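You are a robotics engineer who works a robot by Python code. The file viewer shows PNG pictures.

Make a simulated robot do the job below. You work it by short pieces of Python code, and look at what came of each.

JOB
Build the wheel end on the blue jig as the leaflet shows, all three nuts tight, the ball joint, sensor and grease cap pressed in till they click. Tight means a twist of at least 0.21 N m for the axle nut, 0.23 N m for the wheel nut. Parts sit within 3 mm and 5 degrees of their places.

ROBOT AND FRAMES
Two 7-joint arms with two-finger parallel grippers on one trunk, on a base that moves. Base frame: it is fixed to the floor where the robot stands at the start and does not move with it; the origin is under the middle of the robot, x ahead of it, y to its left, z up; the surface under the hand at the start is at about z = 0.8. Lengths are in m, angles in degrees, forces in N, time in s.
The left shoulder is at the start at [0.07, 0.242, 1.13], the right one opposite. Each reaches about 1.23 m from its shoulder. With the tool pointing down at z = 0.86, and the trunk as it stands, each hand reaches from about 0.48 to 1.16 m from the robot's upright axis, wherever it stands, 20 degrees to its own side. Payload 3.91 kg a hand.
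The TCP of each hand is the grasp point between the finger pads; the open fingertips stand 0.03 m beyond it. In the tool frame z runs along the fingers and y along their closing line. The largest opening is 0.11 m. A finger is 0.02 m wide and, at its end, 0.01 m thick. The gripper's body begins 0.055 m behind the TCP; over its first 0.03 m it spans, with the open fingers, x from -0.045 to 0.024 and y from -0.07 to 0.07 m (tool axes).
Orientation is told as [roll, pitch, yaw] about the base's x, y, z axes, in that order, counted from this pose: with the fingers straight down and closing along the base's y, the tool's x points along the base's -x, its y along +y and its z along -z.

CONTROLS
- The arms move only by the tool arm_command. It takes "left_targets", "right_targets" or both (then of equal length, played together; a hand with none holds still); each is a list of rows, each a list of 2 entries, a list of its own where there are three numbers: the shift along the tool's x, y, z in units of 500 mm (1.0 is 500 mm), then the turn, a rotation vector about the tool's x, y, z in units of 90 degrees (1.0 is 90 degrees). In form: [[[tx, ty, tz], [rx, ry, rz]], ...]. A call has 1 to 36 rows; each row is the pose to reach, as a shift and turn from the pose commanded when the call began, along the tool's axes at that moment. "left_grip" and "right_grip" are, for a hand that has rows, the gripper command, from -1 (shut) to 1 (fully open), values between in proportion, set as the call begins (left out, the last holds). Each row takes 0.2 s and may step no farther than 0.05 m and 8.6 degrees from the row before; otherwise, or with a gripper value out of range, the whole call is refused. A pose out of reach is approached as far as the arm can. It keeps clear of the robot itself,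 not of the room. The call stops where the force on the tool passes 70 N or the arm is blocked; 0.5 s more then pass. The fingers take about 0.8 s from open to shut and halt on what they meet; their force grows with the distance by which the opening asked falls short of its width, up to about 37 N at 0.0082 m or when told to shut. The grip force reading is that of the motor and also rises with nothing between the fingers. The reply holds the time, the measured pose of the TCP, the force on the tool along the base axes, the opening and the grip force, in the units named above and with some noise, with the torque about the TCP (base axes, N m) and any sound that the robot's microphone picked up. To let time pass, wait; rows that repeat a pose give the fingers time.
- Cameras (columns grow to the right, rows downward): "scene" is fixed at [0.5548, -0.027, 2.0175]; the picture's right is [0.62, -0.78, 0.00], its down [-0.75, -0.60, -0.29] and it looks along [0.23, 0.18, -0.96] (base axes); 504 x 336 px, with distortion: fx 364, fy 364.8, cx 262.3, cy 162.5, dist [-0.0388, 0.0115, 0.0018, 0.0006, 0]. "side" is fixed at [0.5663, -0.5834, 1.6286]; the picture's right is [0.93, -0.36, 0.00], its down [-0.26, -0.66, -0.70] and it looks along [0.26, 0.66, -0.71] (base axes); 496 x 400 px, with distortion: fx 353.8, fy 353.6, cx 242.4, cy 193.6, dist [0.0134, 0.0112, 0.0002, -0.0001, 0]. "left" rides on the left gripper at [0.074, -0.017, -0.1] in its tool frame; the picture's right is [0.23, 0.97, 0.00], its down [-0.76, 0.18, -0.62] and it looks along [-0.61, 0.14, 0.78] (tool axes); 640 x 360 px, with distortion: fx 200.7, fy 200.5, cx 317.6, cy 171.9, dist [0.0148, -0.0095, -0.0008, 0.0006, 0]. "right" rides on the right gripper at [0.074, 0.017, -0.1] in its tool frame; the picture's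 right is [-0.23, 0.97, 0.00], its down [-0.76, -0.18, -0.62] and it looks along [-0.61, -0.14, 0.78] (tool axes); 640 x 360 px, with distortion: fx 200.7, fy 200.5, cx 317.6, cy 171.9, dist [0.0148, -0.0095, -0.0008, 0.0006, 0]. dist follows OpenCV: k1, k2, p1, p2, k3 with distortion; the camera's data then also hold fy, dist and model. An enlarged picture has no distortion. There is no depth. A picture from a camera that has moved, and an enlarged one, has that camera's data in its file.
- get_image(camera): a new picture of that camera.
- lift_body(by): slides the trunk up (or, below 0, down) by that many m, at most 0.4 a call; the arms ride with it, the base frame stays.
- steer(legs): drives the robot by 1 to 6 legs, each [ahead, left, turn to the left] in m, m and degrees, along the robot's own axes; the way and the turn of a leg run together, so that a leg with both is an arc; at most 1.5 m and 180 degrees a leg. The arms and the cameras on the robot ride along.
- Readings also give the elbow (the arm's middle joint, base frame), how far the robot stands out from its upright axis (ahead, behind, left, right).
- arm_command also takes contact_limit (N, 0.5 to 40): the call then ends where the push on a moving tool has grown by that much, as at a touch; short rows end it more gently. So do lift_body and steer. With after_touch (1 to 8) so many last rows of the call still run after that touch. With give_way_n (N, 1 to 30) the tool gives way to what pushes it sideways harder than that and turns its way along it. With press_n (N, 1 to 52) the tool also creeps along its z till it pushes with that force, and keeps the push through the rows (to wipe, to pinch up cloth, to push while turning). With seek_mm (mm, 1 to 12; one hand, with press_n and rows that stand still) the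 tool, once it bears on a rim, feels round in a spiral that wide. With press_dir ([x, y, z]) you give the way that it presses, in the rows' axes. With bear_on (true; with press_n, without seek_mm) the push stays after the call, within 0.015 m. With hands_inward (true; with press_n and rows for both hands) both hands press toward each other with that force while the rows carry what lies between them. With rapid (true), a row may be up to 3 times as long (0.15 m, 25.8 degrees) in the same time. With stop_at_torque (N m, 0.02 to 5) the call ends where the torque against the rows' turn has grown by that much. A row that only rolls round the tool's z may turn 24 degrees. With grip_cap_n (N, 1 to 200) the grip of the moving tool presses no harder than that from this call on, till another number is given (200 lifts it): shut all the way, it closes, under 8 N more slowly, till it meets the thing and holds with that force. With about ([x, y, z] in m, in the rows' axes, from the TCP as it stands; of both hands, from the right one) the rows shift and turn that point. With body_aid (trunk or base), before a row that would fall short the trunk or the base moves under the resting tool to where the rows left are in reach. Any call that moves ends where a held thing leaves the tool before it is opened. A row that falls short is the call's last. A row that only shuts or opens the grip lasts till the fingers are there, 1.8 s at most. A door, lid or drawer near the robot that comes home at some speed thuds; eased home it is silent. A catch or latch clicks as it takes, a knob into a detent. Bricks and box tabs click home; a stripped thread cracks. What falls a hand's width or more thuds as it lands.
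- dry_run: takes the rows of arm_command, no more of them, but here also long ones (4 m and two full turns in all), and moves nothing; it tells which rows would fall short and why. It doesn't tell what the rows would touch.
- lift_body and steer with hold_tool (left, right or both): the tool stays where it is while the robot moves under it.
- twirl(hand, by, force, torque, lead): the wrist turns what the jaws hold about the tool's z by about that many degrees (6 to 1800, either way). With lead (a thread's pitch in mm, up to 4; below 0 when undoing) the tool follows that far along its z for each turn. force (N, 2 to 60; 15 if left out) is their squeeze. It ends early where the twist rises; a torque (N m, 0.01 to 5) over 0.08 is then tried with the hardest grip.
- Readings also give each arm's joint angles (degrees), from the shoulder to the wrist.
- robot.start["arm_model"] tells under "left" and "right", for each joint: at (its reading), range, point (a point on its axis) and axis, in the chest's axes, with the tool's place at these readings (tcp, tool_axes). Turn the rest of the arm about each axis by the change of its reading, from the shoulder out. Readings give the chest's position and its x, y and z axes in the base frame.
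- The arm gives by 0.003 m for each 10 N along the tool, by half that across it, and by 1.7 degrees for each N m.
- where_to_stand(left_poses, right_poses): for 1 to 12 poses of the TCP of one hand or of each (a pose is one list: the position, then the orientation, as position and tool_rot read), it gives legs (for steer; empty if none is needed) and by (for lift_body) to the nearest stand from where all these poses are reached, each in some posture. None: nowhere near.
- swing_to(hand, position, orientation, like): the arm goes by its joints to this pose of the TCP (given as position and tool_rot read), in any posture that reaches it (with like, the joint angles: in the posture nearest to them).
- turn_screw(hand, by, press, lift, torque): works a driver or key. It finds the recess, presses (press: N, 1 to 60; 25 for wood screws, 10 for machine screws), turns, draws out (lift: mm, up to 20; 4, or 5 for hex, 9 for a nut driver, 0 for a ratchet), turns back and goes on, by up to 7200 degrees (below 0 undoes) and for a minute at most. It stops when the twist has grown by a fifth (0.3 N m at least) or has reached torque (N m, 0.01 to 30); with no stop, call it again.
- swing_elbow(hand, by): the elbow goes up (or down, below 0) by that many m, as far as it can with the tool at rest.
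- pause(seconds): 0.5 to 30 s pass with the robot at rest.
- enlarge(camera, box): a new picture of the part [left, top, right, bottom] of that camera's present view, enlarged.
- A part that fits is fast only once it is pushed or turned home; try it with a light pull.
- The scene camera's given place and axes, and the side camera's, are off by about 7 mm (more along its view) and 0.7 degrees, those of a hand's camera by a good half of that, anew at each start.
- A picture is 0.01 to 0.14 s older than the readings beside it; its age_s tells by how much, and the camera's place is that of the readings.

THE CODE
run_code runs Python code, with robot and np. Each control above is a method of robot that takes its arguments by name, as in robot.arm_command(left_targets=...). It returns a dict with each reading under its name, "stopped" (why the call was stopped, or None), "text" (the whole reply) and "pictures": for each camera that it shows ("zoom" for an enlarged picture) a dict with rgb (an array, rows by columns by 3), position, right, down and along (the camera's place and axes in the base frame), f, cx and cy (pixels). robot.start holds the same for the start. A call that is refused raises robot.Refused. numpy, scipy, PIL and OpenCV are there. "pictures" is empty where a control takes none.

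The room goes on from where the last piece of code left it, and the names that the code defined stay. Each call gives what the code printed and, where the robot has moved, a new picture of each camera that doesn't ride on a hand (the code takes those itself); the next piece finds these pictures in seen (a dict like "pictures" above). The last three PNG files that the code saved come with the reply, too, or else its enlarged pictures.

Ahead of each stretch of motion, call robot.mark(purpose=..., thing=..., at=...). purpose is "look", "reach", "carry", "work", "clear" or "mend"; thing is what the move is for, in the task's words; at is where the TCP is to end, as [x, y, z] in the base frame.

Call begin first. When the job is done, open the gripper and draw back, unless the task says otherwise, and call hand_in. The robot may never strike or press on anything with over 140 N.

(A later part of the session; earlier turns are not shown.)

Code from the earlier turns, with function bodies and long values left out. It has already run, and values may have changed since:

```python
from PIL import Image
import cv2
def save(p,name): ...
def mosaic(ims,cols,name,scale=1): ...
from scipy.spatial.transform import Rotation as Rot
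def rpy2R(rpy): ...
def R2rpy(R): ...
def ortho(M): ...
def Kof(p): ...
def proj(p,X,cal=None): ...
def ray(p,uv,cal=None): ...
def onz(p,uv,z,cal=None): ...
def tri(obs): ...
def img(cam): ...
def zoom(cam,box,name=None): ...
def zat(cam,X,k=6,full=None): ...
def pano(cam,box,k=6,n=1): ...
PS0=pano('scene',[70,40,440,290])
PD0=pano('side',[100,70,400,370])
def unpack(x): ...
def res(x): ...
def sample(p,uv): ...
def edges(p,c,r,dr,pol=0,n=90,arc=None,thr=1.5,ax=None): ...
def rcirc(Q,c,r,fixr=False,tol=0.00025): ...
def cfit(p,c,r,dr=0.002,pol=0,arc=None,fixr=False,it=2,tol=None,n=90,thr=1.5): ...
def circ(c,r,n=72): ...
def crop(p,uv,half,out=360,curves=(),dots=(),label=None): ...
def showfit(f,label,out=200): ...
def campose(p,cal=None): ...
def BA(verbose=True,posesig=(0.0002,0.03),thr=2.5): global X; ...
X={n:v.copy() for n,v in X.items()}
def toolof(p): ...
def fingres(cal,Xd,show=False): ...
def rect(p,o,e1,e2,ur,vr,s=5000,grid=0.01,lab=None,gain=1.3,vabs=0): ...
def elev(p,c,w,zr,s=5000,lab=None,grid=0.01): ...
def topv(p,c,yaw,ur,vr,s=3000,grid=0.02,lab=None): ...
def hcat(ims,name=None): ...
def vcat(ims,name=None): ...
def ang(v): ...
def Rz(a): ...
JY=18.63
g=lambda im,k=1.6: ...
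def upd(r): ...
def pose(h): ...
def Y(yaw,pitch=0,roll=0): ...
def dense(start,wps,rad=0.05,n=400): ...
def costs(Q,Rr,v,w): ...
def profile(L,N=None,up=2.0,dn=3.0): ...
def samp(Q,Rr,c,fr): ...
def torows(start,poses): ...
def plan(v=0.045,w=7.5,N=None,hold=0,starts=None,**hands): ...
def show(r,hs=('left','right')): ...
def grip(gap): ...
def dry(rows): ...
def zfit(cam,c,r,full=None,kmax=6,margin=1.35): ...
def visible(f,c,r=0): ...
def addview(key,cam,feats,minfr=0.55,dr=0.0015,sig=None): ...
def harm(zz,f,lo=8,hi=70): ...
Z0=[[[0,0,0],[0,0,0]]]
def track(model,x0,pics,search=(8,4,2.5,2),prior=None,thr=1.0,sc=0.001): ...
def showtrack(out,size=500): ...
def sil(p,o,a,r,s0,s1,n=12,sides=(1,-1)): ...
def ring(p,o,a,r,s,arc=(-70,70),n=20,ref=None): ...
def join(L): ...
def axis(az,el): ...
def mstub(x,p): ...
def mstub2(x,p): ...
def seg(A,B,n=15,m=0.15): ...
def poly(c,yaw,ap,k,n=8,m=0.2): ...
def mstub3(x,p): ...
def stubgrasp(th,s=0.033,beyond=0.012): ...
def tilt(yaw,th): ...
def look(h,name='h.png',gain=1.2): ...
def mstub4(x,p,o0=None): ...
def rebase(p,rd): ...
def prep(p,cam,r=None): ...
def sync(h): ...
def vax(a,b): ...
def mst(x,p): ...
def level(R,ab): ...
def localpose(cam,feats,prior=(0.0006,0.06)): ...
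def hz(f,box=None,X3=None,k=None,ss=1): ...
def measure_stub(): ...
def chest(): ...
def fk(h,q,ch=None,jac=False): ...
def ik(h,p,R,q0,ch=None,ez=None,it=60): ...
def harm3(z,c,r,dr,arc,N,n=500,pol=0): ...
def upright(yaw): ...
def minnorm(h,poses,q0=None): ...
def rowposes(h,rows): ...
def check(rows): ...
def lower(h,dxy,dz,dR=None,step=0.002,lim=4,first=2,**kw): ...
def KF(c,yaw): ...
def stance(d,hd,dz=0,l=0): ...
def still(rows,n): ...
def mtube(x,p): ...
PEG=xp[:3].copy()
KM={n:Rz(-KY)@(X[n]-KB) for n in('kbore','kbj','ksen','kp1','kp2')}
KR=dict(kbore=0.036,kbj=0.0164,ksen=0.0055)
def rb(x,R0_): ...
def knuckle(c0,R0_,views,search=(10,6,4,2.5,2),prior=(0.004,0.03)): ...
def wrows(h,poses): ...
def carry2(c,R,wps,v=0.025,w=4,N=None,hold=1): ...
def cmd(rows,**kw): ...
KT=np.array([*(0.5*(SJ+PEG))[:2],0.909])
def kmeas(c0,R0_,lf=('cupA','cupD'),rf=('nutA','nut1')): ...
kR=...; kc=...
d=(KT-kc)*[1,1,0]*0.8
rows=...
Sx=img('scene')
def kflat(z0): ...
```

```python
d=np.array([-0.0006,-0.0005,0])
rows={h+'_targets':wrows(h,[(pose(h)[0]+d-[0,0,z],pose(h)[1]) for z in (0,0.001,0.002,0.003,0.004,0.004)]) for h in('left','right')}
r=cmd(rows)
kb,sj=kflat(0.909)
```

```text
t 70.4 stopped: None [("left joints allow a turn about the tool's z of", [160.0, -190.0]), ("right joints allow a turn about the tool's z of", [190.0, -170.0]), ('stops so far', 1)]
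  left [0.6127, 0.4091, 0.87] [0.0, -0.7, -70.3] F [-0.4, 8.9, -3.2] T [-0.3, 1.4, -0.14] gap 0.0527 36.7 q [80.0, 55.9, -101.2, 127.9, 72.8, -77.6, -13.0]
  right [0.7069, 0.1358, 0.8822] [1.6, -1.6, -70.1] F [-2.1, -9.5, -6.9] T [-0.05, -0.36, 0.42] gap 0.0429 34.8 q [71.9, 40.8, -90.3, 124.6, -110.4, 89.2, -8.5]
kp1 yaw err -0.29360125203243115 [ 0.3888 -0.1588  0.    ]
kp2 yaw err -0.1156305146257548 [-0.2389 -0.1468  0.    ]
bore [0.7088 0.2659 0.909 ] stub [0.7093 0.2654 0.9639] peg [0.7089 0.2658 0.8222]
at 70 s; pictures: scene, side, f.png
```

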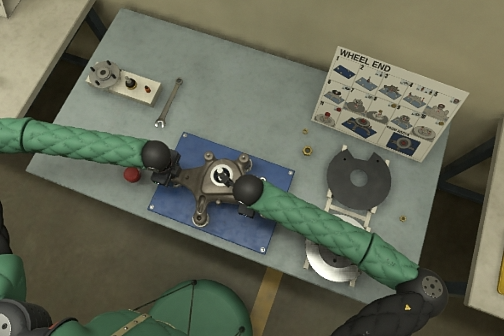

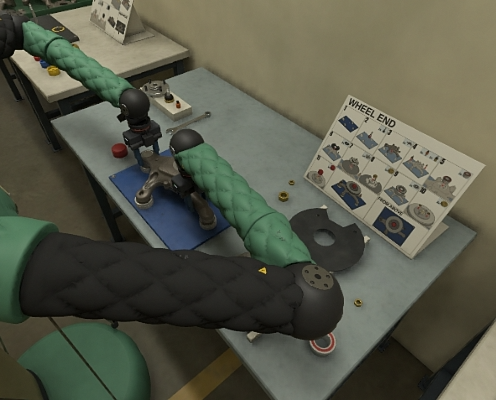

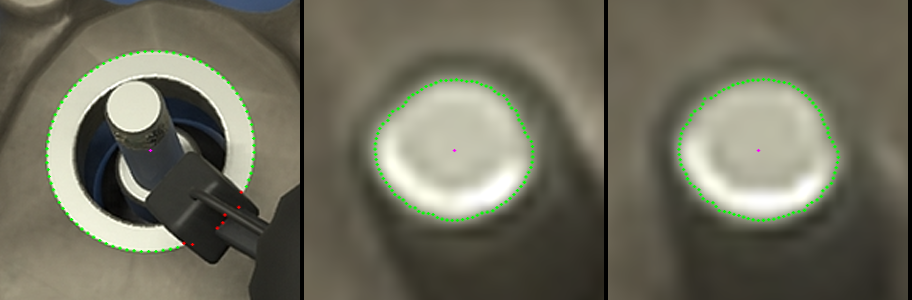

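```python
def wplan(v=0.045,w=7.5,N=None,hold=0,pre=0,**hands):
    D={}
    for h,wps in hands.items():
        Q,Rr=dense(pose(h),wps);D[h]=(Q,Rr,costs(Q,Rr,v,w))
    fr=profile(max(d[2].sum() for d in D.values()),N);fr=np.r_[[0]*pre,fr,[1]*hold]
    return {h+'_targets':wrows(h,samp(*d,fr)) for h,d in D.items()}
r=cmd({'left_targets':Z0,'right_targets':Z0},left_grip=grip(0.068),right_grip=grip(0.062)) if False else None
RJ=Y(JY-90);BJ=X['bj'].copy();BR=X['brg'].copy()
pl,_=pose('left');pr,_=pose('right')
hl=np.array([*BJ[:2],0.945]);hr=np.array([*BR[:2],0.91])
RC={'left':Y(-70.3,-0.6,0.6),'right':Y(-70.6,-1.2,1.5)}
rows=wplan(left=[(pl+[0,0,0.075],None,0.03),(hl,RJ)],right=[(pr+[0,0,0.09],None,0.035),(hr+[0,0,0.06],None,0.05),(hr,RJ)],pre=2,hold=1)
if check(rows):
    robot.mark(purpose='clear',thing='knuckle; on to the ball joint and the bearing',at=hl.tolist())
    r=cmd(rows,left_grip=grip(0.066),right_grip=grip(0.078));print(hl,hr,r['left_elbow'],r['right_elbow'])
    Lc=img('left');Rc=img('right');mosaic([g(i['rgb'],1.3) for i in(Lc,Rc)],2,'h.png',1.5)
    Sx=img('scene');kb,sj=kflat(0.909)
```

```text
left 20 rows; end q [ 86.  60. -96.  85.  89. -80. -63.] margin [ 84.  79.  46.  15.  75.  34. 109.] elbow end [0.28 0.81 1.22] min z 1.18
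right 20 rows; end q [ 72.  86. -87. 114. -97.  77. -63.] margin [ 93.  61.  57.  15.  54.  22. 109.] elbow end [ 0.5  -0.66  1.22] min z 1.1
every row is in reach
t 75.8 stopped: None [("left joints allow a turn about the tool's z of", [110.0, -230.0]), ("right joints allow a turn about the tool's z of", [230.0, -110.0]), ('stops so far', 1)]
  left [0.7686, 0.773, 0.9437] [1.4, -0.3, -71.3] F [0.5, 1.0, -1.1] T [0.02, 0.0, -0.02] gap 0.0656 0.0 q [86.1, 61.5, -95.4, 87.8, 87.9, -79.2, -62.0]
  right [0.855, -0.3406, 0.9073] [0.3, 0.1, -72.0] F [0.3, 0.0, 1.5] T [-0.01, 0.03, 0.0] gap 0.0776 0.0 q [68.9, 87.0, -84.1, 115.2, -97.8, 76.1, -61.8]
[0.7693 0.7776 0.945 ] [ 0.8549 -0.3411  0.91  ] [0.2626, 0.8178, 1.2196] [0.4817, -0.6691, 1.2233]
kp1 yaw err 0.12069809873788984 [-0.1616  0.0598  0.    ]
kp2 yaw err 0.31660358871019056 [-0.0823  0.5351  0.    ]
bore [0.7096 0.2668 0.909 ] stub [0.7093 0.2655 0.9639] peg [0.7089 0.2658 0.8222]
at 76 s; pictures: scene, side, h.png, f.png
```

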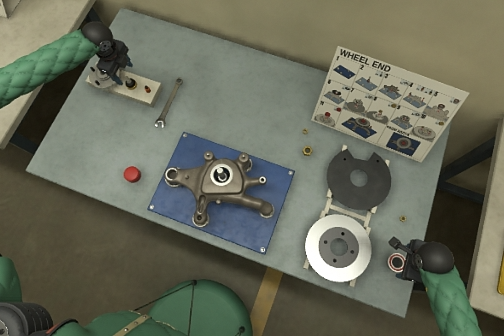

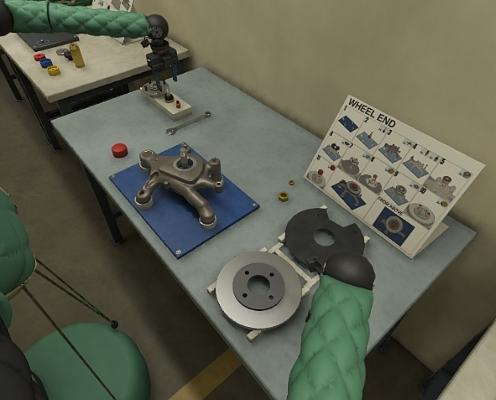

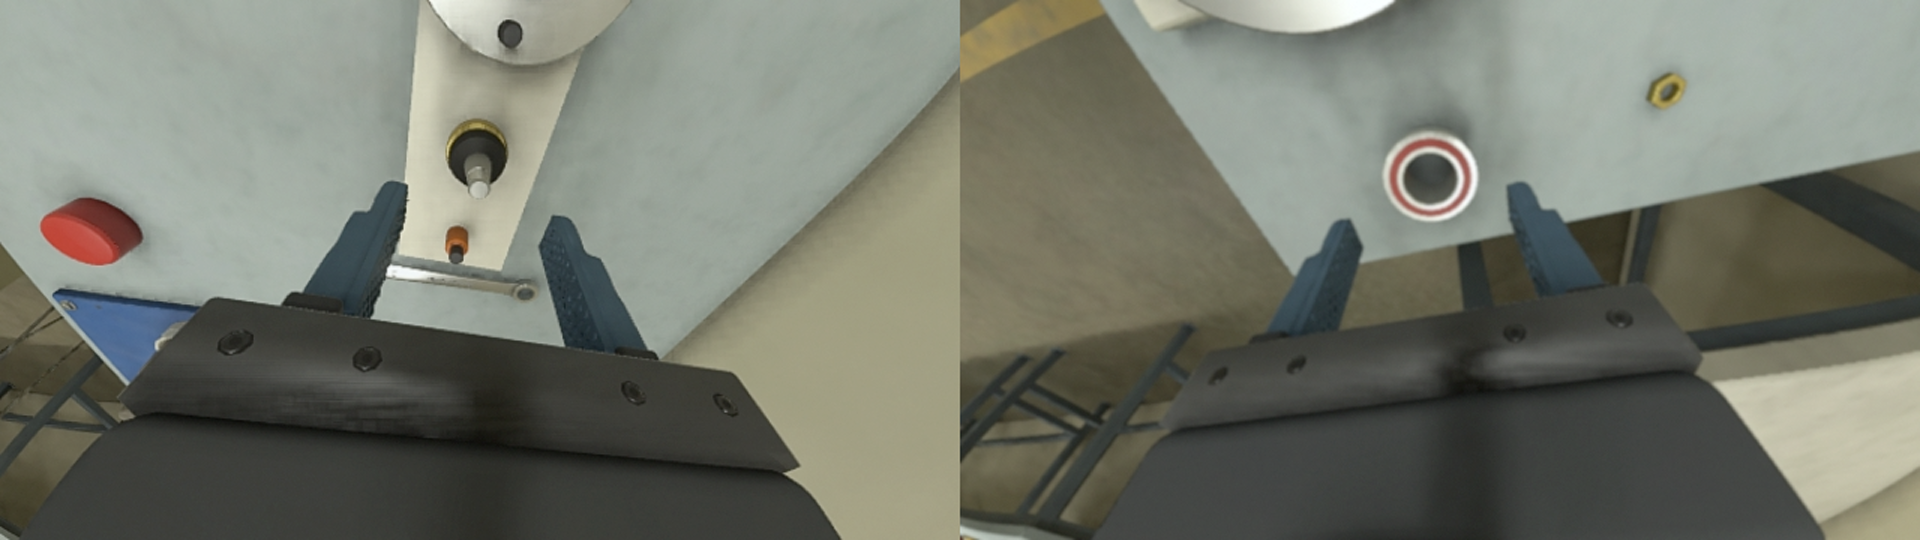

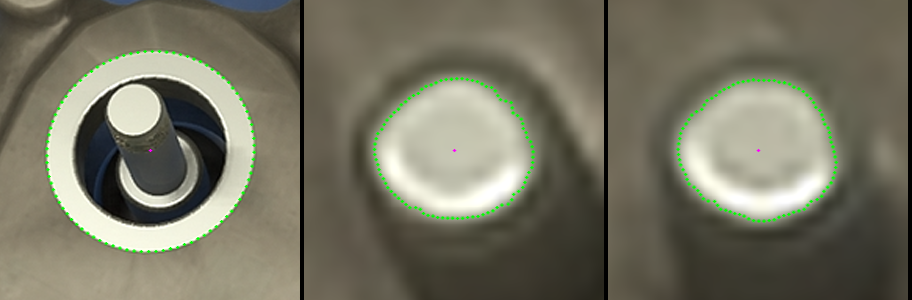

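```python
RC={h:pose(h)[1] for h in('left','right')}
def stereo(c,r,views,dr=0.002,pol=0,show_=None,free_r=True):
    c=np.array(c,float)
    zs=[]
    for f in views:
        z=zfit(f['cam'],c,r+0.001,f);z['dp']=f.get('dp',np.zeros(6));zs.append(z)
    for it in range(3):
        fs=[cfit(z,c,r,dr if it==0 else min(dr,0.0012),pol,it=2) for z in zs];fs=[f for f in fs if f]
        c,e=tri([(f['p'],f['uv']) for f in fs])
    print(np.round(c,4),'miss',e,'r',[round(f['r']*1000,2) for f in fs],[round(f['fr'],2) for f in fs])
    if show_ is not None: show_+=[showfit(f,f['p']['cam'],220) for f in fs]
    return c
Sx=img('scene');Dx=img('side');ims=[];KN={}
for n in KM:
    print(n,end=' ');KN[n]=stereo(kb+Rz(JY)@KM[n],KR[n],[Sx,Dx],show_=ims,dr=0.002 if n=='kbore' else 0.0012);print('   rel',Rz(-JY)@(KN[n]-KN['kbore']),KM[n])
print('stub',end=' ');SJ=stereo(X['stubJ'],0.00878,[Sx,Dx],show_=ims)
fl=localpose('left',['cap'],prior=(0.0002,0.02));fl['dp']=np.zeros(6)
def mlathe(parts):
    def m(x,p):
        a=vax(x[3],x[4]) if len(x)>3 else np.array([0,0,1.]);L=[]
        for q in parts:
            if len(q)>4 and p['cam'] not in q[4]: continue
            L.append(sil(p,x[:3],a,q[1],q[2],q[3],8) if q[0]=='s' else ring(p,x[:3],a,q[1],q[2],q[3],20))
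        return join(L)
    return m
zb=hz(fl,X3=BJ-[0,0,0.035],k=6);zs_=hz(fl,X3=X['sen']-[0,0,0.015],k=6)
mosaic(ims,6,'f.png');hcat([elev(zb,BJ,0.03,(0.78,0.91),6000),elev(zs_,X['sen'],0.02,(0.81,0.88),10000),g(zb['rgb'])],'h.png');
```

```text
kbore [0.7097 0.2668 0.9088] miss [0.0, 0.0] r [np.float64(36.0), np.float64(35.91)] [np.float64(1.0), np.float64(0.92)]
   rel [0. 0. 0.] [0. 0. 0.]
kbj [0.6122 0.4088 0.8684] miss [0.1, 0.1] r [np.float64(17.18), np.float64(16.57)] [np.float64(0.89), np.float64(0.71)]
   rel [-0.047   0.1657 -0.0404] [-0.0457  0.1663 -0.0408]
ksen [0.7823 0.1563 0.8947] miss [0.1, 0.1] r [np.float64(6.07), np.float64(5.61)] [np.float64(1.0), np.float64(1.0)]
   rel [ 0.0336 -0.1279 -0.0142] [ 0.033  -0.128  -0.0144]
kp1 [0.7326 0.3445 0.9193] miss [0.1, 0.1] r [np.float64(2.69), np.float64(3.16)] [np.float64(1.0), np.float64(0.73)]
   rel [0.0465 0.0663 0.0104] [0.047  0.0667 0.0087]
kp2 [0.8009 0.2504 0.9195] miss [0.2, 0.2] r [np.float64(2.73), np.float64(3.22)] [np.float64(1.0), np.float64(0.71)]
   rel [ 0.0812 -0.0446  0.0107] [ 0.0813 -0.0448  0.0087]
stub [0.7093 0.2656 0.9636] miss [0.0, 0.0] r [np.float64(8.84), np.float64(8.77)] [np.float64(0.93), np.float64(0.98)]
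left ['cap'] dp [ 0.21 -0.01  0.81] [0.    0.037 0.001] res [ 0.7 -0.1]
at 76 s; pictures: f.png, h.png
```

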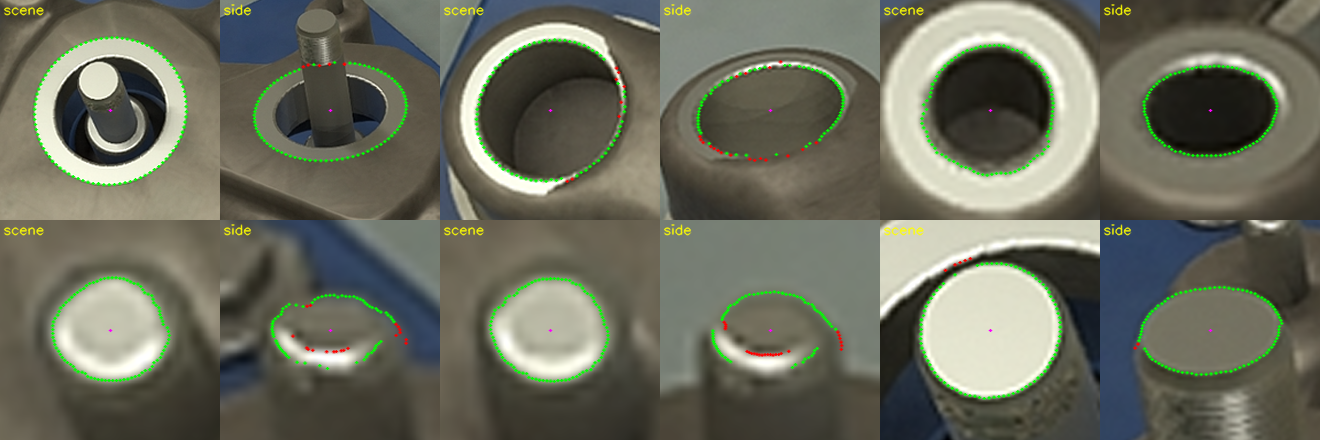

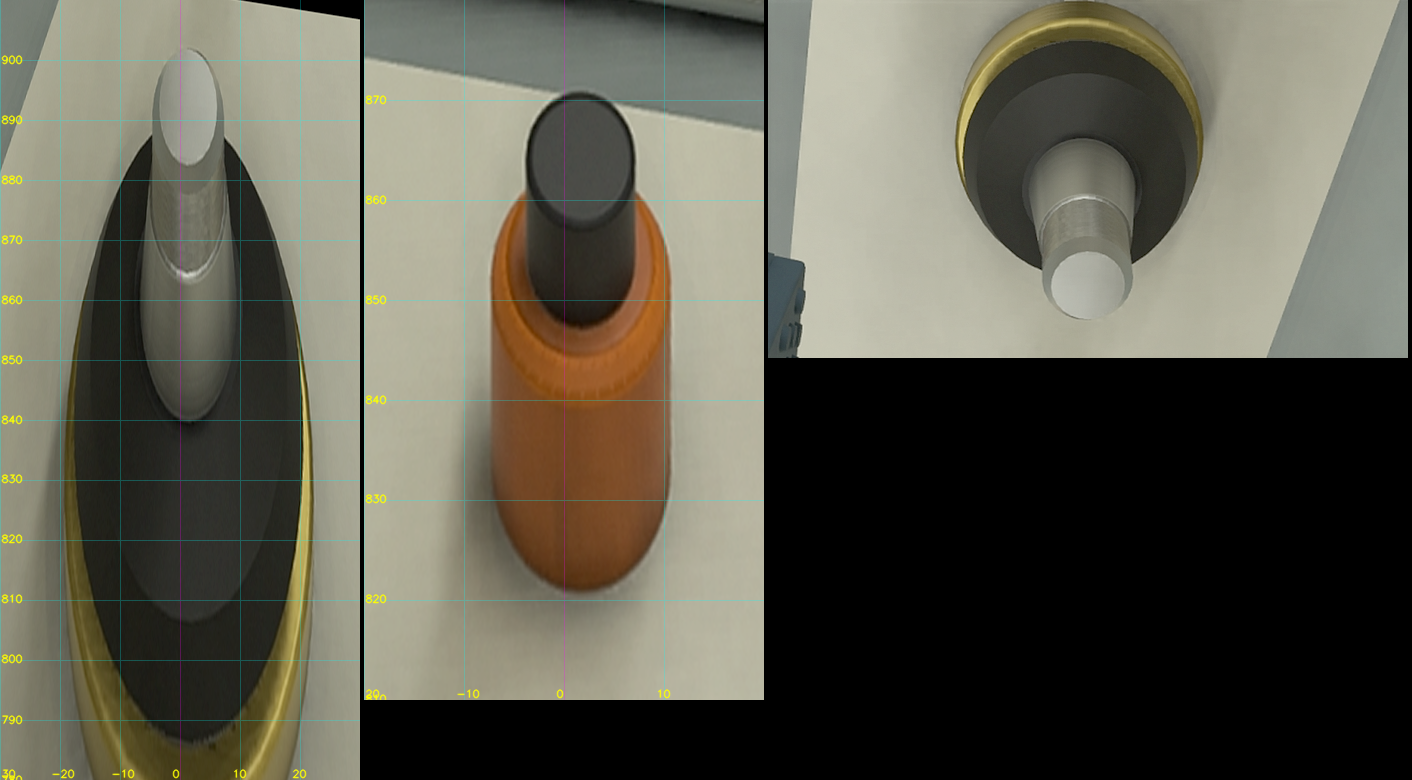

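```python
Z1=np.array([0,0,1.])
def mbj(x,p):
    o=np.array([x[0],x[1],0]);L=[ring(p,o,Z1,0.0048,x[2],(-170,170),20),ring(p,o,Z1,x[4],x[3],(-50,50),20)]
    if p['cam']!='scene': L.append(sil(p,o,Z1,x[4],x[3]+0.002,x[3]+0.006,6))
    return join(L)
def msen(x,p):
    o=np.array([x[0],x[1],0]);return join([ring(p,o,Z1,0.0054,x[2],(110,250),14),ring(p,o,Z1,x[4],x[3],(-60,60),20),sil(p,o,Z1,x[4],x[3]+0.003,x[3]+0.015,8)])
xb,sd,o1=track(mbj,[*BJ,0.8335,0.0203],[PS0,PD0],search=(4,3,2));print(xb,sd)
xs_,sd,o2=track(msen,[*X['sen'],0.8335,0.009],[PS0,PD0],search=(4,3,2));print(xs_,sd)
zb=hz(fl,X3=BJ-[0,0,0.035],k=5,ss=2);zs_['ss']=2
xb2,sd,o3=track(lambda x,p:mbj(np.r_[x[:2],xb[2:4],x[2]],p),[xb[0]+0.001,xb[1],xb[4]],[zb],search=(6,4,3,2));print(xb2)
xs2_,sd,o4=track(lambda x,p:msen(np.r_[x[:2],xs_[2:4],x[2]],p),[xs_[0]+0.001,xs_[1],xs_[4]],[zs_],search=(6,4,3,2));print(xs2_)
hcat(showtrack(o1+o2+o3+o4,300),'f.png');
```

```text
[0.7693 0.7772 0.8922 0.8342 0.02  ] [0.0001 0.0002 0.0002 0.0002 0.0001]
[0.7917 0.7109 0.8642 0.8343 0.0089] [0.0001 0.0002 0.0002 0.0002 0.0001]
[0.7686 0.7783 0.0185]
[0.7908 0.7101 0.009 ]
at 76 s; pictures: f.png
```

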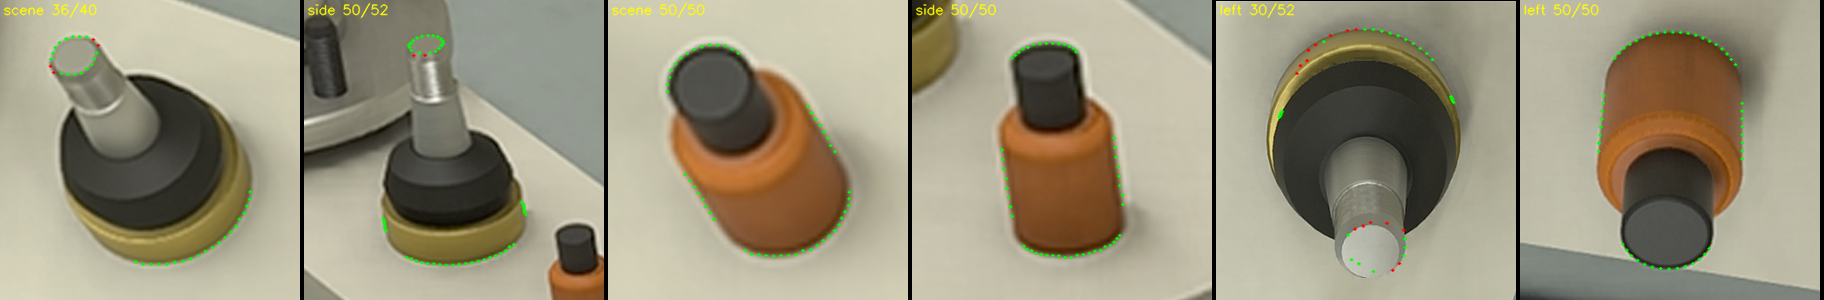

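```python
gb=np.array([0.7684,0.7764,0.8668]);SEN=np.array([0.7908,0.7101,0.8342])
robot.mark(purpose='reach',thing='ball joint',at=gb.tolist())
r=cmd(wplan(left=[(gb+[0,0,0.04],RJ,0.02),(gb,RJ)],v=0.025,hold=1),left_grip=grip(0.052))
RC['left']=pose('left')[1];Lb=img('left')
def inhand(f,model,x0,k=5,at=None,search=(12,8,5,3,2),prior=None,ss=2):
    z=hz(f,X3=at if at is not None else x0[:3],k=k,ss=ss);return z
Image.fromarray(cv2.resize(g(zoom('left',[220,90,420,220])['rgb']),None,fx=1.5,fy=1.5)).save('h.png');print(gb)
```

```text
t 77.3 stopped: None [("left joints allow a turn about the tool's z of", [100.0, -230.0]), ('stops so far', 1)]
  left [0.7695, 0.7782, 0.866] [0.3, 0.2, -71.6] F [0.0, 0.0, 1.4] T [-0.01, 0.02, 0.01] gap 0.052 0.0 q [81.2, 59.5, -96.9, 84.3, 86.5, -74.5, -63.3]
[0.7684 0.7764 0.8668]
at 77 s; pictures: scene, side, h.png
```

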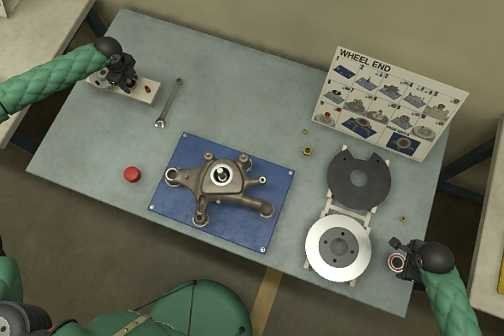

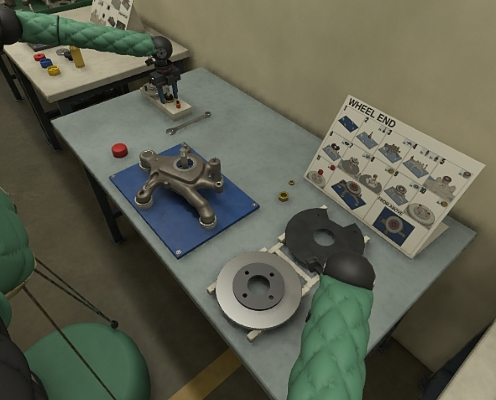

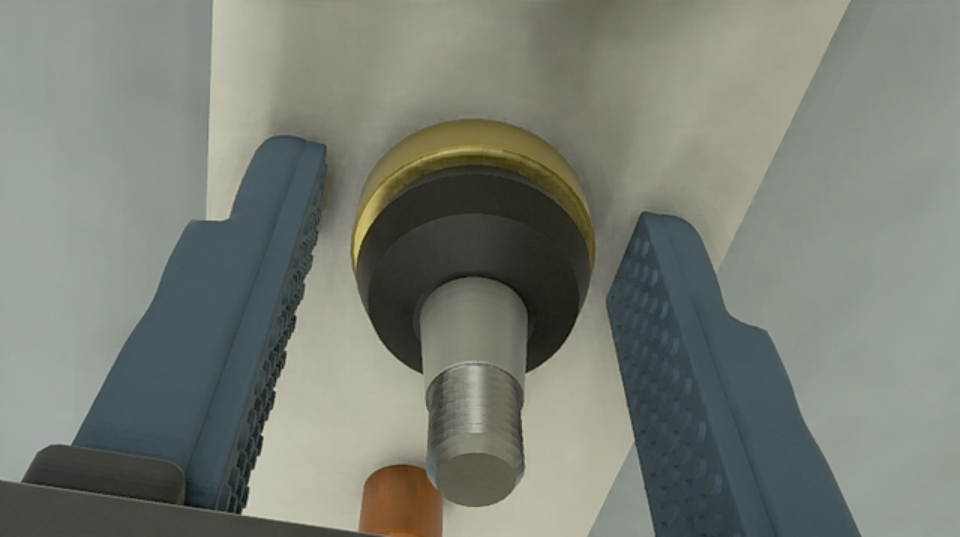

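```python
def mbj2(x,p):
    o=x[:3];a=vax(x[3],x[4])
    return join([ring(p,o,a,0.0048,0.058,(-170,170),24),ring(p,o,a,0.020,0,(-45,45),24),sil(p,o,a,0.006,0.044,0.053,6)])
def fit_bj(f,o0,free=False):
    z=hz(f,X3=o0+[0,0,0.025],k=3.2,ss=2)
    x,sd,out=track(mbj2,[*o0,0,0],[z],search=(14,9,5,3,2),prior=np.array([.002,.002,.0007,.01,.01]))
    pt,Rt=pose('left');print('bj',x[:3],np.degrees(x[3:]),'in hand',Rt.T@(x[:3]-pt),[o[2].sum() for o in out]);return x,out
x,out=fit_bj(Lb,np.array([0.7694,0.7775,0.8342]));hcat(showtrack(out,500),'f.png');
```

```text
bj [0.7696 0.7774 0.8344] [ 0.0736 -0.1688] in hand [-0.0009 -0.0003  0.0316] [np.int64(54)]
at 77 s; pictures: f.png
```

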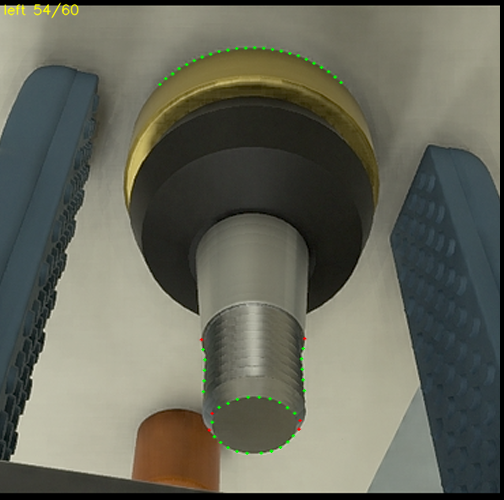

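```python
r=cmd({'left_targets':Z0},left_grip=-1)
p,R=pose('left');obj=np.array([-0.0009,0,0.0316]);HB=KN['kbj'].copy()
t1=np.array([*HB[:2],0.909])-RJ@obj
rows=wplan(left=[(p+[0,0,0.09],None,0.04),(t1+[0,0,0.02],None,0.03),(t1,RJ)],v=0.035,hold=1)
if 0.035<r['left_finger_gap']<0.042 and check(rows):
    robot.mark(purpose='carry',thing='ball joint',at=(t1-[0,0,0.04]).tolist())
    r=cmd(rows);RC['left']=pose('left')[1];Lb=look('left');print(t1)
    Dx=img('side');z=zat('side',[*HB[:2],0.89],6,Dx);Image.fromarray(cv2.resize(g(z['rgb']),None,fx=2,fy=2)).save('f.png')
```

```text
t 78.4 stopped: None [('left_mean force', [0.43, 0.25, 0.12]), ('right_mean force', [0.07, 0.15, -0.05]), ("left joints allow a turn about the tool's z of", [100.0, -230.0]), ('stops so far', 1)]
  left [0.7701, 0.7772, 0.8657] [0.4, 0.2, -71.7] F [0.2, 1.2, 0.8] T [0.0, -0.05, -0.03] gap 0.0396 37.4 q [81.2, 59.5, -96.9, 84.3, 86.3, -74.5, -63.2]
left 18 rows; end q [ 84.  57. -98. 129.  79. -82. -16.] margin [ 84.  80.  49.  15.  76.  32. 108.] elbow end [0.3  0.8  1.21] min z 1.19
every row is in reach
t 82.5 stopped: None [("left joints allow a turn about the tool's z of", [150.0, -190.0]), ('stops so far', 1)]
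  left [0.6113, 0.4116, 0.943] [-0.3, -0.4, -71.5] F [-0.2, 0.4, -4.1] T [0.0, 0.03, -0.03] gap 0.0396 37.0 q [85.2, 57.5, -98.1, 130.1, 80.2, -82.0, -15.3]
left cam pose [0.6113 0.4116 0.943 ] [ -0.3403  -0.3513 -71.517 ]
[0.612  0.4097 0.9406]
at 82 s; pictures: scene, side, h.png, f.png
```

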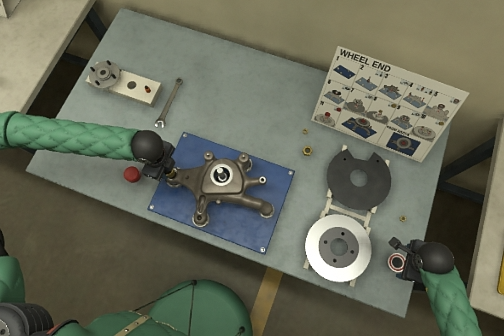

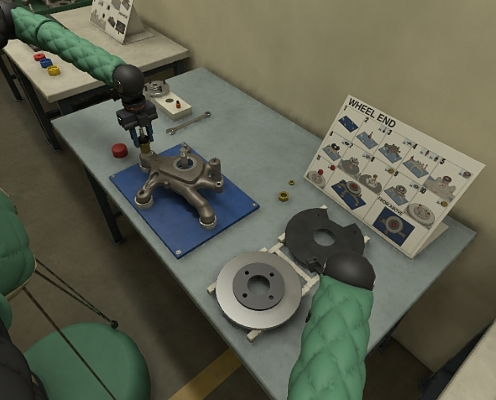

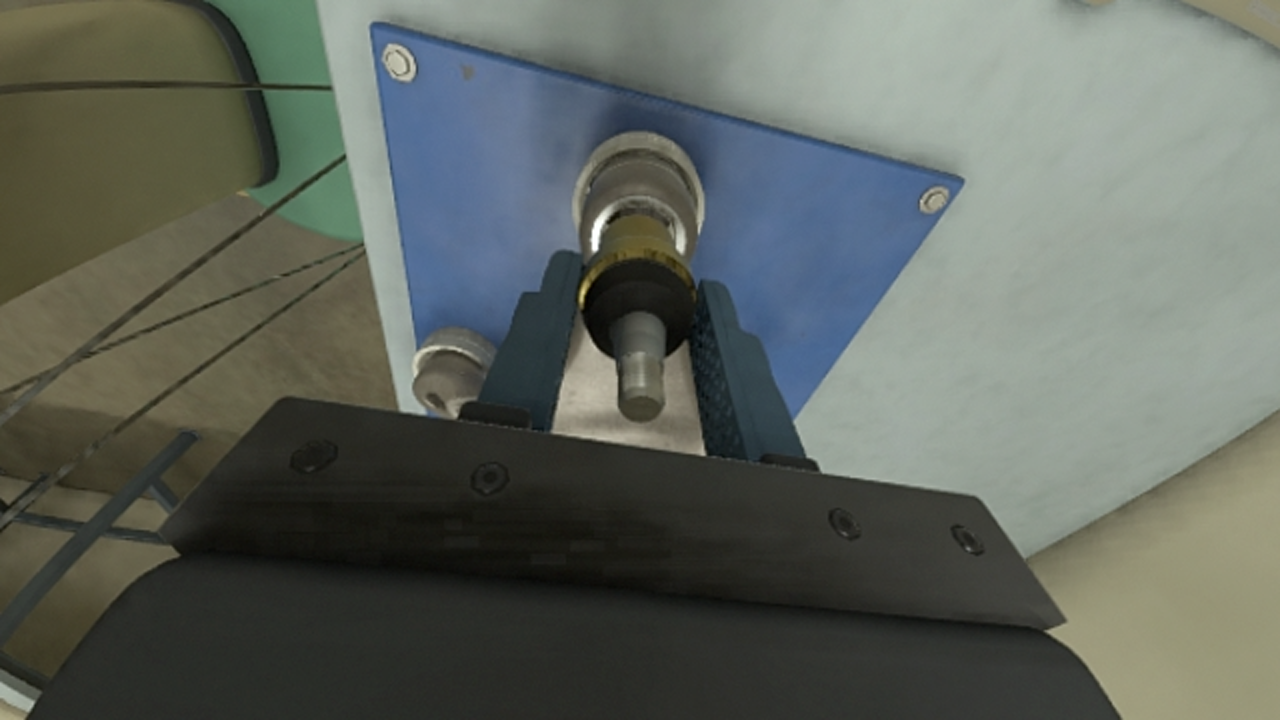

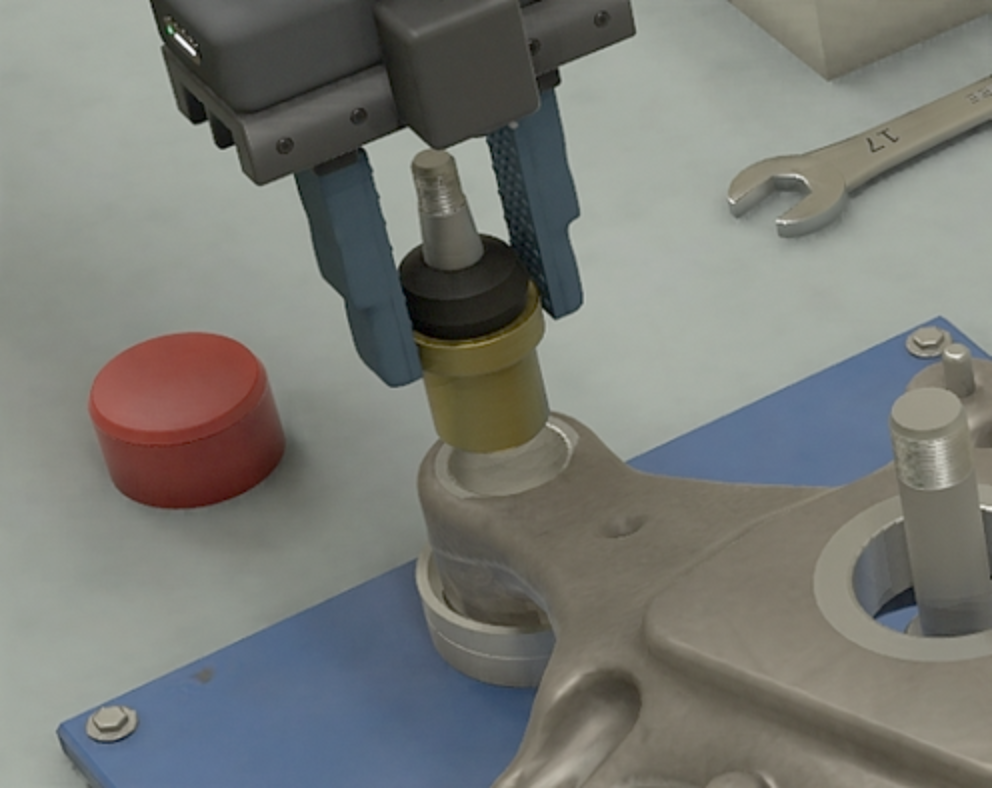

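```python
pt,Rt=pose('left');o0=pt+Rt@obj
zl=hz(Lb,[250,55,390,215],ss=1.5);zd=z
def mbj3(x,p):
    o=x[:3];a=vax(x[3],x[4]);rs,ls=x[5:7];d=x[7:10]
    if p['cam']=='left':
        P,T=join([ring(p,o,a,0.0048,0.058,(-170,170),24),ring(p,o,a,0.020,0,(-40,40),14),sil(p,o,a,0.006,0.044,0.053,6),ring(p,o,a,rs,-ls,(-45,45),16),
          ring(p,HB,Z1,0.0172,0,(50,80),8),ring(p,HB,Z1,0.0172,0,(-80,-50),8),ring(p,X['cupA'],Z1,0.034,0,(-100,-50),10),ring(p,X['cupA'],Z1,0.034,0,(50,100),10),ring(p,X['cupA']*[1,1,0],Z1,0.034,0.8104,(-45,45),16)])
        return P+d,T
    return join([ring(p,o,a,0.0048,0.058,(110,250),12),ring(p,o,a,0.020,0,(-40,60),14),ring(p,o,a,rs,-ls,(-60,60),20),sil(p,o,a,rs,-ls+0.004,-0.012,8),sil(p,o,a,0.006,0.044,0.053,6)])
x,sd,out=track(mbj3,[*o0,0,0,0.016,0.028,0,0,0],[zl,zd],search=(12,8,5,3,2),prior=np.array([.002,.002,.002,.02,.02,.001,.004,.001,.001,.001]))
print(o0,x[:3],np.degrees(x[3:5]),x[5:],sd);tip=x[:3]-vax(x[3],x[4])*x[6];print('tip-hole',(tip-HB)*1000);hcat(showtrack(out,700),'f.png');
```

```text
[0.6115 0.4105 0.9114] [0.6108 0.4112 0.9115] [0.5882 1.2604] [0.016  0.0294 0.0001 0.0003 0.0003] [0.0001 0.0001 0.0001 0.0013 0.0019 0.0001 0.0002 0.0001 0.0001 0.0003]
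tip-hole [-1.728   1.7647 13.7329]
at 82 s; pictures: f.png
```

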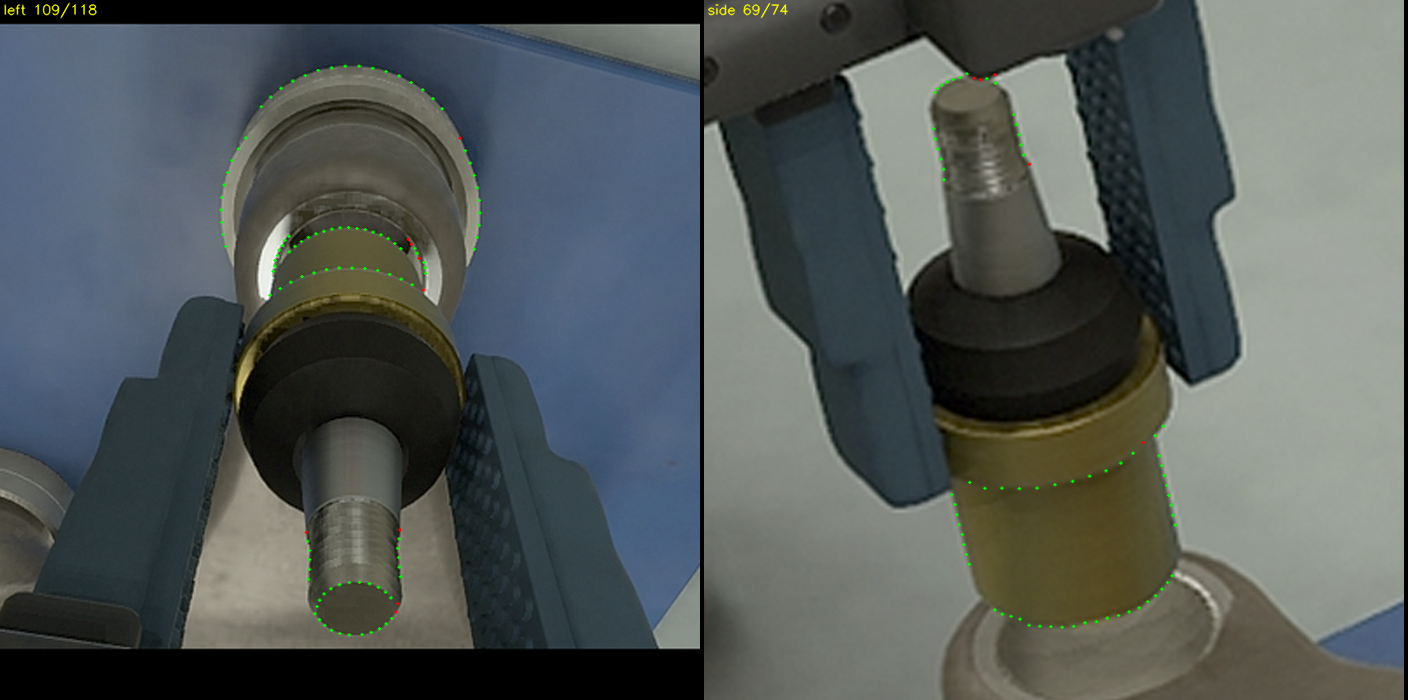

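```python
def insert(h,tip,a,target,dz,lim=6,step=0.003,first=3,gain=1.0,yaw=0,**kw):
    """tip, a: present tip and axis of the held part; target: xy for the tip; goes down by dz"""
    pt,Rt=pose(h);n=int(np.ceil(dz/step));lv=np.cross(a,Z1)+np.radians(yaw)*Z1;d=np.r_[(np.asarray(target)-tip)[:2],0]*gain;poses=[]
    for i in range(1,n+1):
        k=min(1,i/first);dR=Rot.from_rotvec(lv*k).as_matrix();poses.append((tip+d*k-[0,0,dz*i/n]+dR@(pt-tip),dR@Rt))
    return cmd({h+'_targets':wrows(h,poses)},**({'contact_limit':lim} if lim else {}),**kw)
obj=Rt.T@(x[:3]-pt);abj=Rt.T@vax(x[3],x[4])
r=insert('left',tip,vax(x[3],x[4]),HB,0.044,lim=7)
pt,Rt=pose('left');print('flange',pt+Rt@obj-HB)
```

```text
t 86.3 stopped: stopped in row 15 (left hand): the force on the tool changed by as much as was asked; the commanded pose now lies on the row's line, as far along as the tool got [("left joints allow a turn about the tool's z of", [160.0, -190.0]), ('stops so far', 1), ('stopped in row 15 (left hand)', "the force on the tool changed by as much as was asked; the commanded pose now lies on the row's line, as far along as the tool got")]
  left [0.6115, 0.4066, 0.9019] [0.7, 0.8, -71.6] F [1.4, 1.2, -2.3] T [0.01, -0.04, 0.02] gap 0.0396 36.7 q [81.9, 56.1, -100.0, 129.0, 74.7, -80.4, -14.0]
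flange [-0.0009 -0.0018  0.002 ]
at 86 s; pictures: scene, side
```

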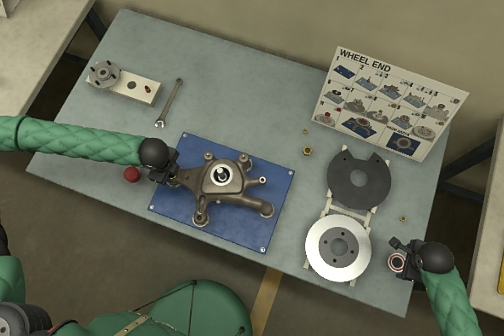

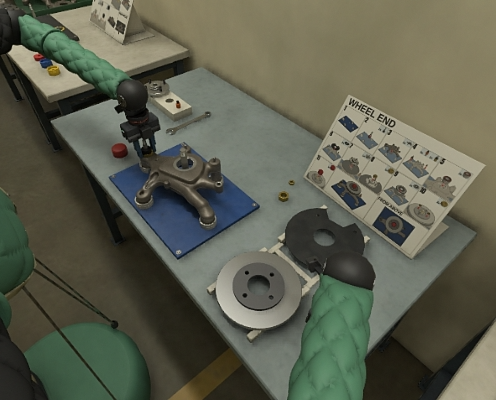

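```python
robot.mark(purpose='work',thing='ball joint',at=(pt-[0,0,0.002]).tolist())
pt,Rt=pose('left')
r=cmd({'left_targets':wrows('left',[(pt+np.array([0.0005,0.0008,0])*min(1,i/2)-[0,0,0.002*i],Rt) for i in range(1,8)])},contact_limit=28)
pt,Rt=pose('left');print('flange',pt+Rt@obj-HB)
z=zat('side',[*HB[:2],0.88],6,Dx);zl=zoom('left',[240,80,400,220]);hcat([cv2.resize(g(z['rgb']),None,fx=1.8,fy=1.8),cv2.resize(g(zl['rgb']),None,fx=1.5,fy=1.5)],'f.png');
```

```text
t 88.3 stopped: stopped in row 7 (left hand): the force on the tool changed by as much as was asked; the commanded pose now lies on the row's line, as far along as the tool got [("left joints allow a turn about the tool's z of", [160.0, -190.0]), ('heard', 'snap'), ('stops so far', 1), ('stopped in row 7 (left hand)', "the force on the tool changed by as much as was asked; the commanded pose now lies on the row's line, as far along as the tool got")]
  left [0.6117, 0.4099, 0.8999] [0.6, 0.8, -71.6] F [0.3, 0.7, -3.8] T [0.02, 0.01, -0.03] gap 0.0396 37.1 q [81.6, 56.2, -99.8, 128.9, 74.6, -80.5, -14.2]
flange [-0.0008  0.0015  0.    ]
at 88 s; pictures: scene, side, f.png
```

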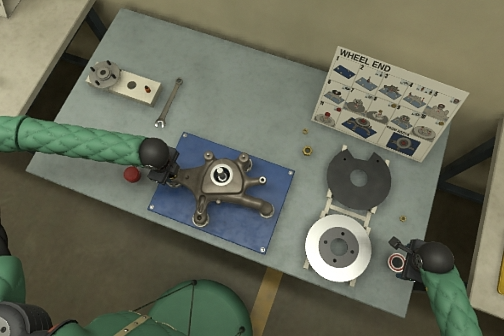

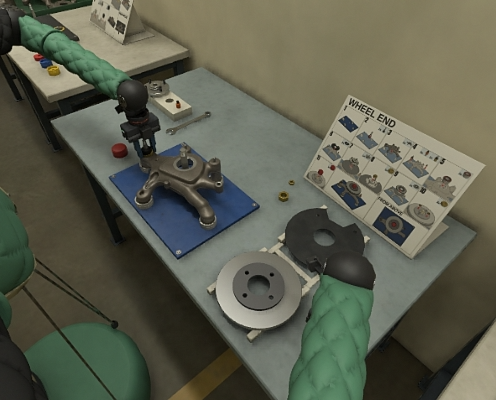

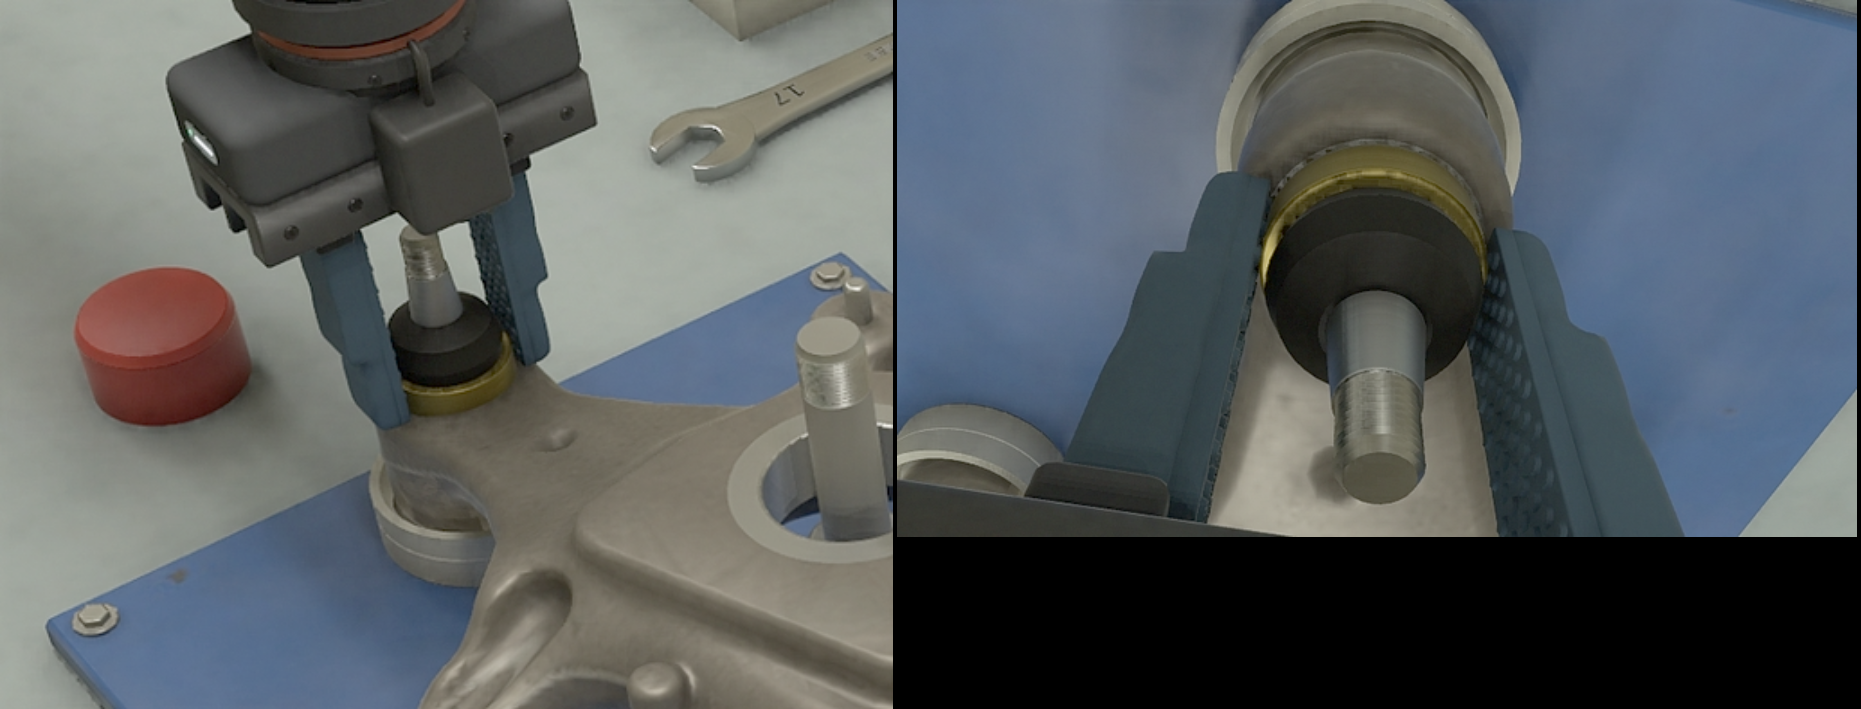

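```python
pt,Rt=pose('left');z0=pt[2]
r=cmd({'left_targets':wrows('left',[(pt+[0,0,d],Rt) for d in (0.001,0.002,0.002,0.002)])})
print('rose',(r['left_position'][2]-z0)*1000)
```

```text
t 89.2 stopped: None [('left_mean force', [3.67, 3.27, -6.25]), ('right_mean force', [0.4, -0.08, 0.14]), ("left joints allow a turn about the tool's z of", [160.0, -190.0]), ('stops so far', 1)]
  left [0.6116, 0.4099, 0.8999] [0.6, 0.8, -71.6] F [4.6, 3.7, -6.1] T [0.02, 0.03, 0.01] gap 0.0396 36.7 q [81.6, 56.2, -99.8, 129.0, 74.5, -80.5, -14.1]
rose 0.0
at 89 s; pictures: scene, side
```

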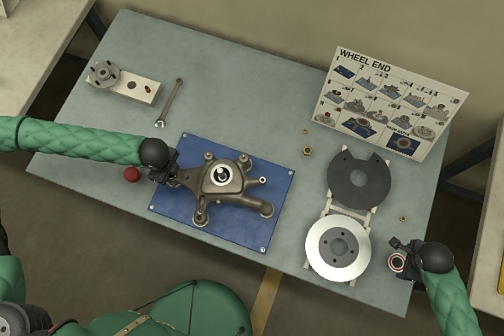

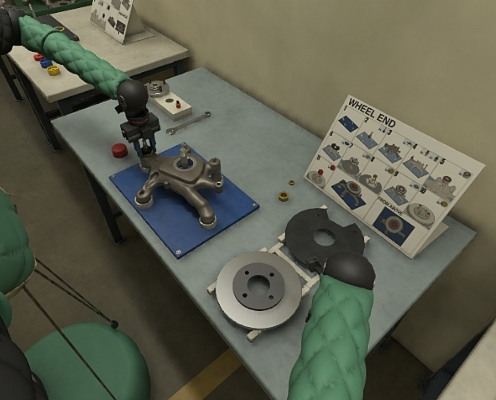

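```python
RC['left']=pose('left')[1];pt,Rt=pose('left');gs=np.array([0.7917,0.7109,0.8675])
rows=wplan(left=[(pt+[0,0,0.085],None,0.025),(gs+[0,0,0.075],RJ,0.04),(gs,RJ)],pre=2,hold=1)
if check(rows):
    robot.mark(purpose='reach',thing='sensor',at=gs.tolist())
    r=cmd(rows,left_grip=grip(0.05));RC['left']=pose('left')[1];Lb=img('left')
    def msen2(x,p):
        o=x[:3];a=vax(x[3],x[4]);return join([ring(p,o,a,0.0054,0.030,(110,250),14),ring(p,o,a,0.009,0,(-60,60),20),sil(p,o,a,0.009,0.003,0.015,8),sil(p,o,a,0.0054,0.024,0.029,4)])
    o0=np.array([0.7917,0.7109,0.8343]);z=hz(Lb,X3=o0+[0,0,0.015],k=5,ss=2)
    x,sd,out=track(msen2,[*o0,0,0],[z],search=(24,16,9,5,3,2),prior=np.array([.003,.003,.0007,.01,.01]))
    pt,Rt=pose('left');print(x,'in hand',Rt.T@(x[:3]-pt));Sx=img('scene');kb,sj=kflat(0.9088);hcat(showtrack(out,500),'h.png')
```

```text
left 17 rows; end q [ 81.  56. -97.  86.  86. -75. -57.] margin [ 83.  79.  47.  15.  77.  30. 115.] elbow end [0.32 0.79 1.19] min z 1.19
every row is in reach
t 94.0 stopped: None [("left joints allow a turn about the tool's z of", [110.0, -230.0]), ('stops so far', 1)]
  left [0.7941, 0.7109, 0.8714] [0.0, 0.2, -71.3] F [-0.3, -0.3, 0.7] T [0.01, 0.02, -0.01] gap 0.0504 0.1 q [81.1, 56.3, -96.2, 87.6, 85.2, -76.0, -56.2]
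[ 0.7931  0.7104  0.8353  0.0047 -0.0049] in hand [-0.0003 -0.0011  0.0361]
kp1 yaw err 0.1066774147756604 [-0.1427  0.0532  0.    ]
kp2 yaw err 0.3067463410762503 [-0.0708  0.5169  0.    ]
bore [0.7097 0.2668 0.9088] stub [0.7093 0.2655 0.9639] peg [0.7089 0.2658 0.8222]
at 94 s; pictures: scene, side, f.png, h.png
```

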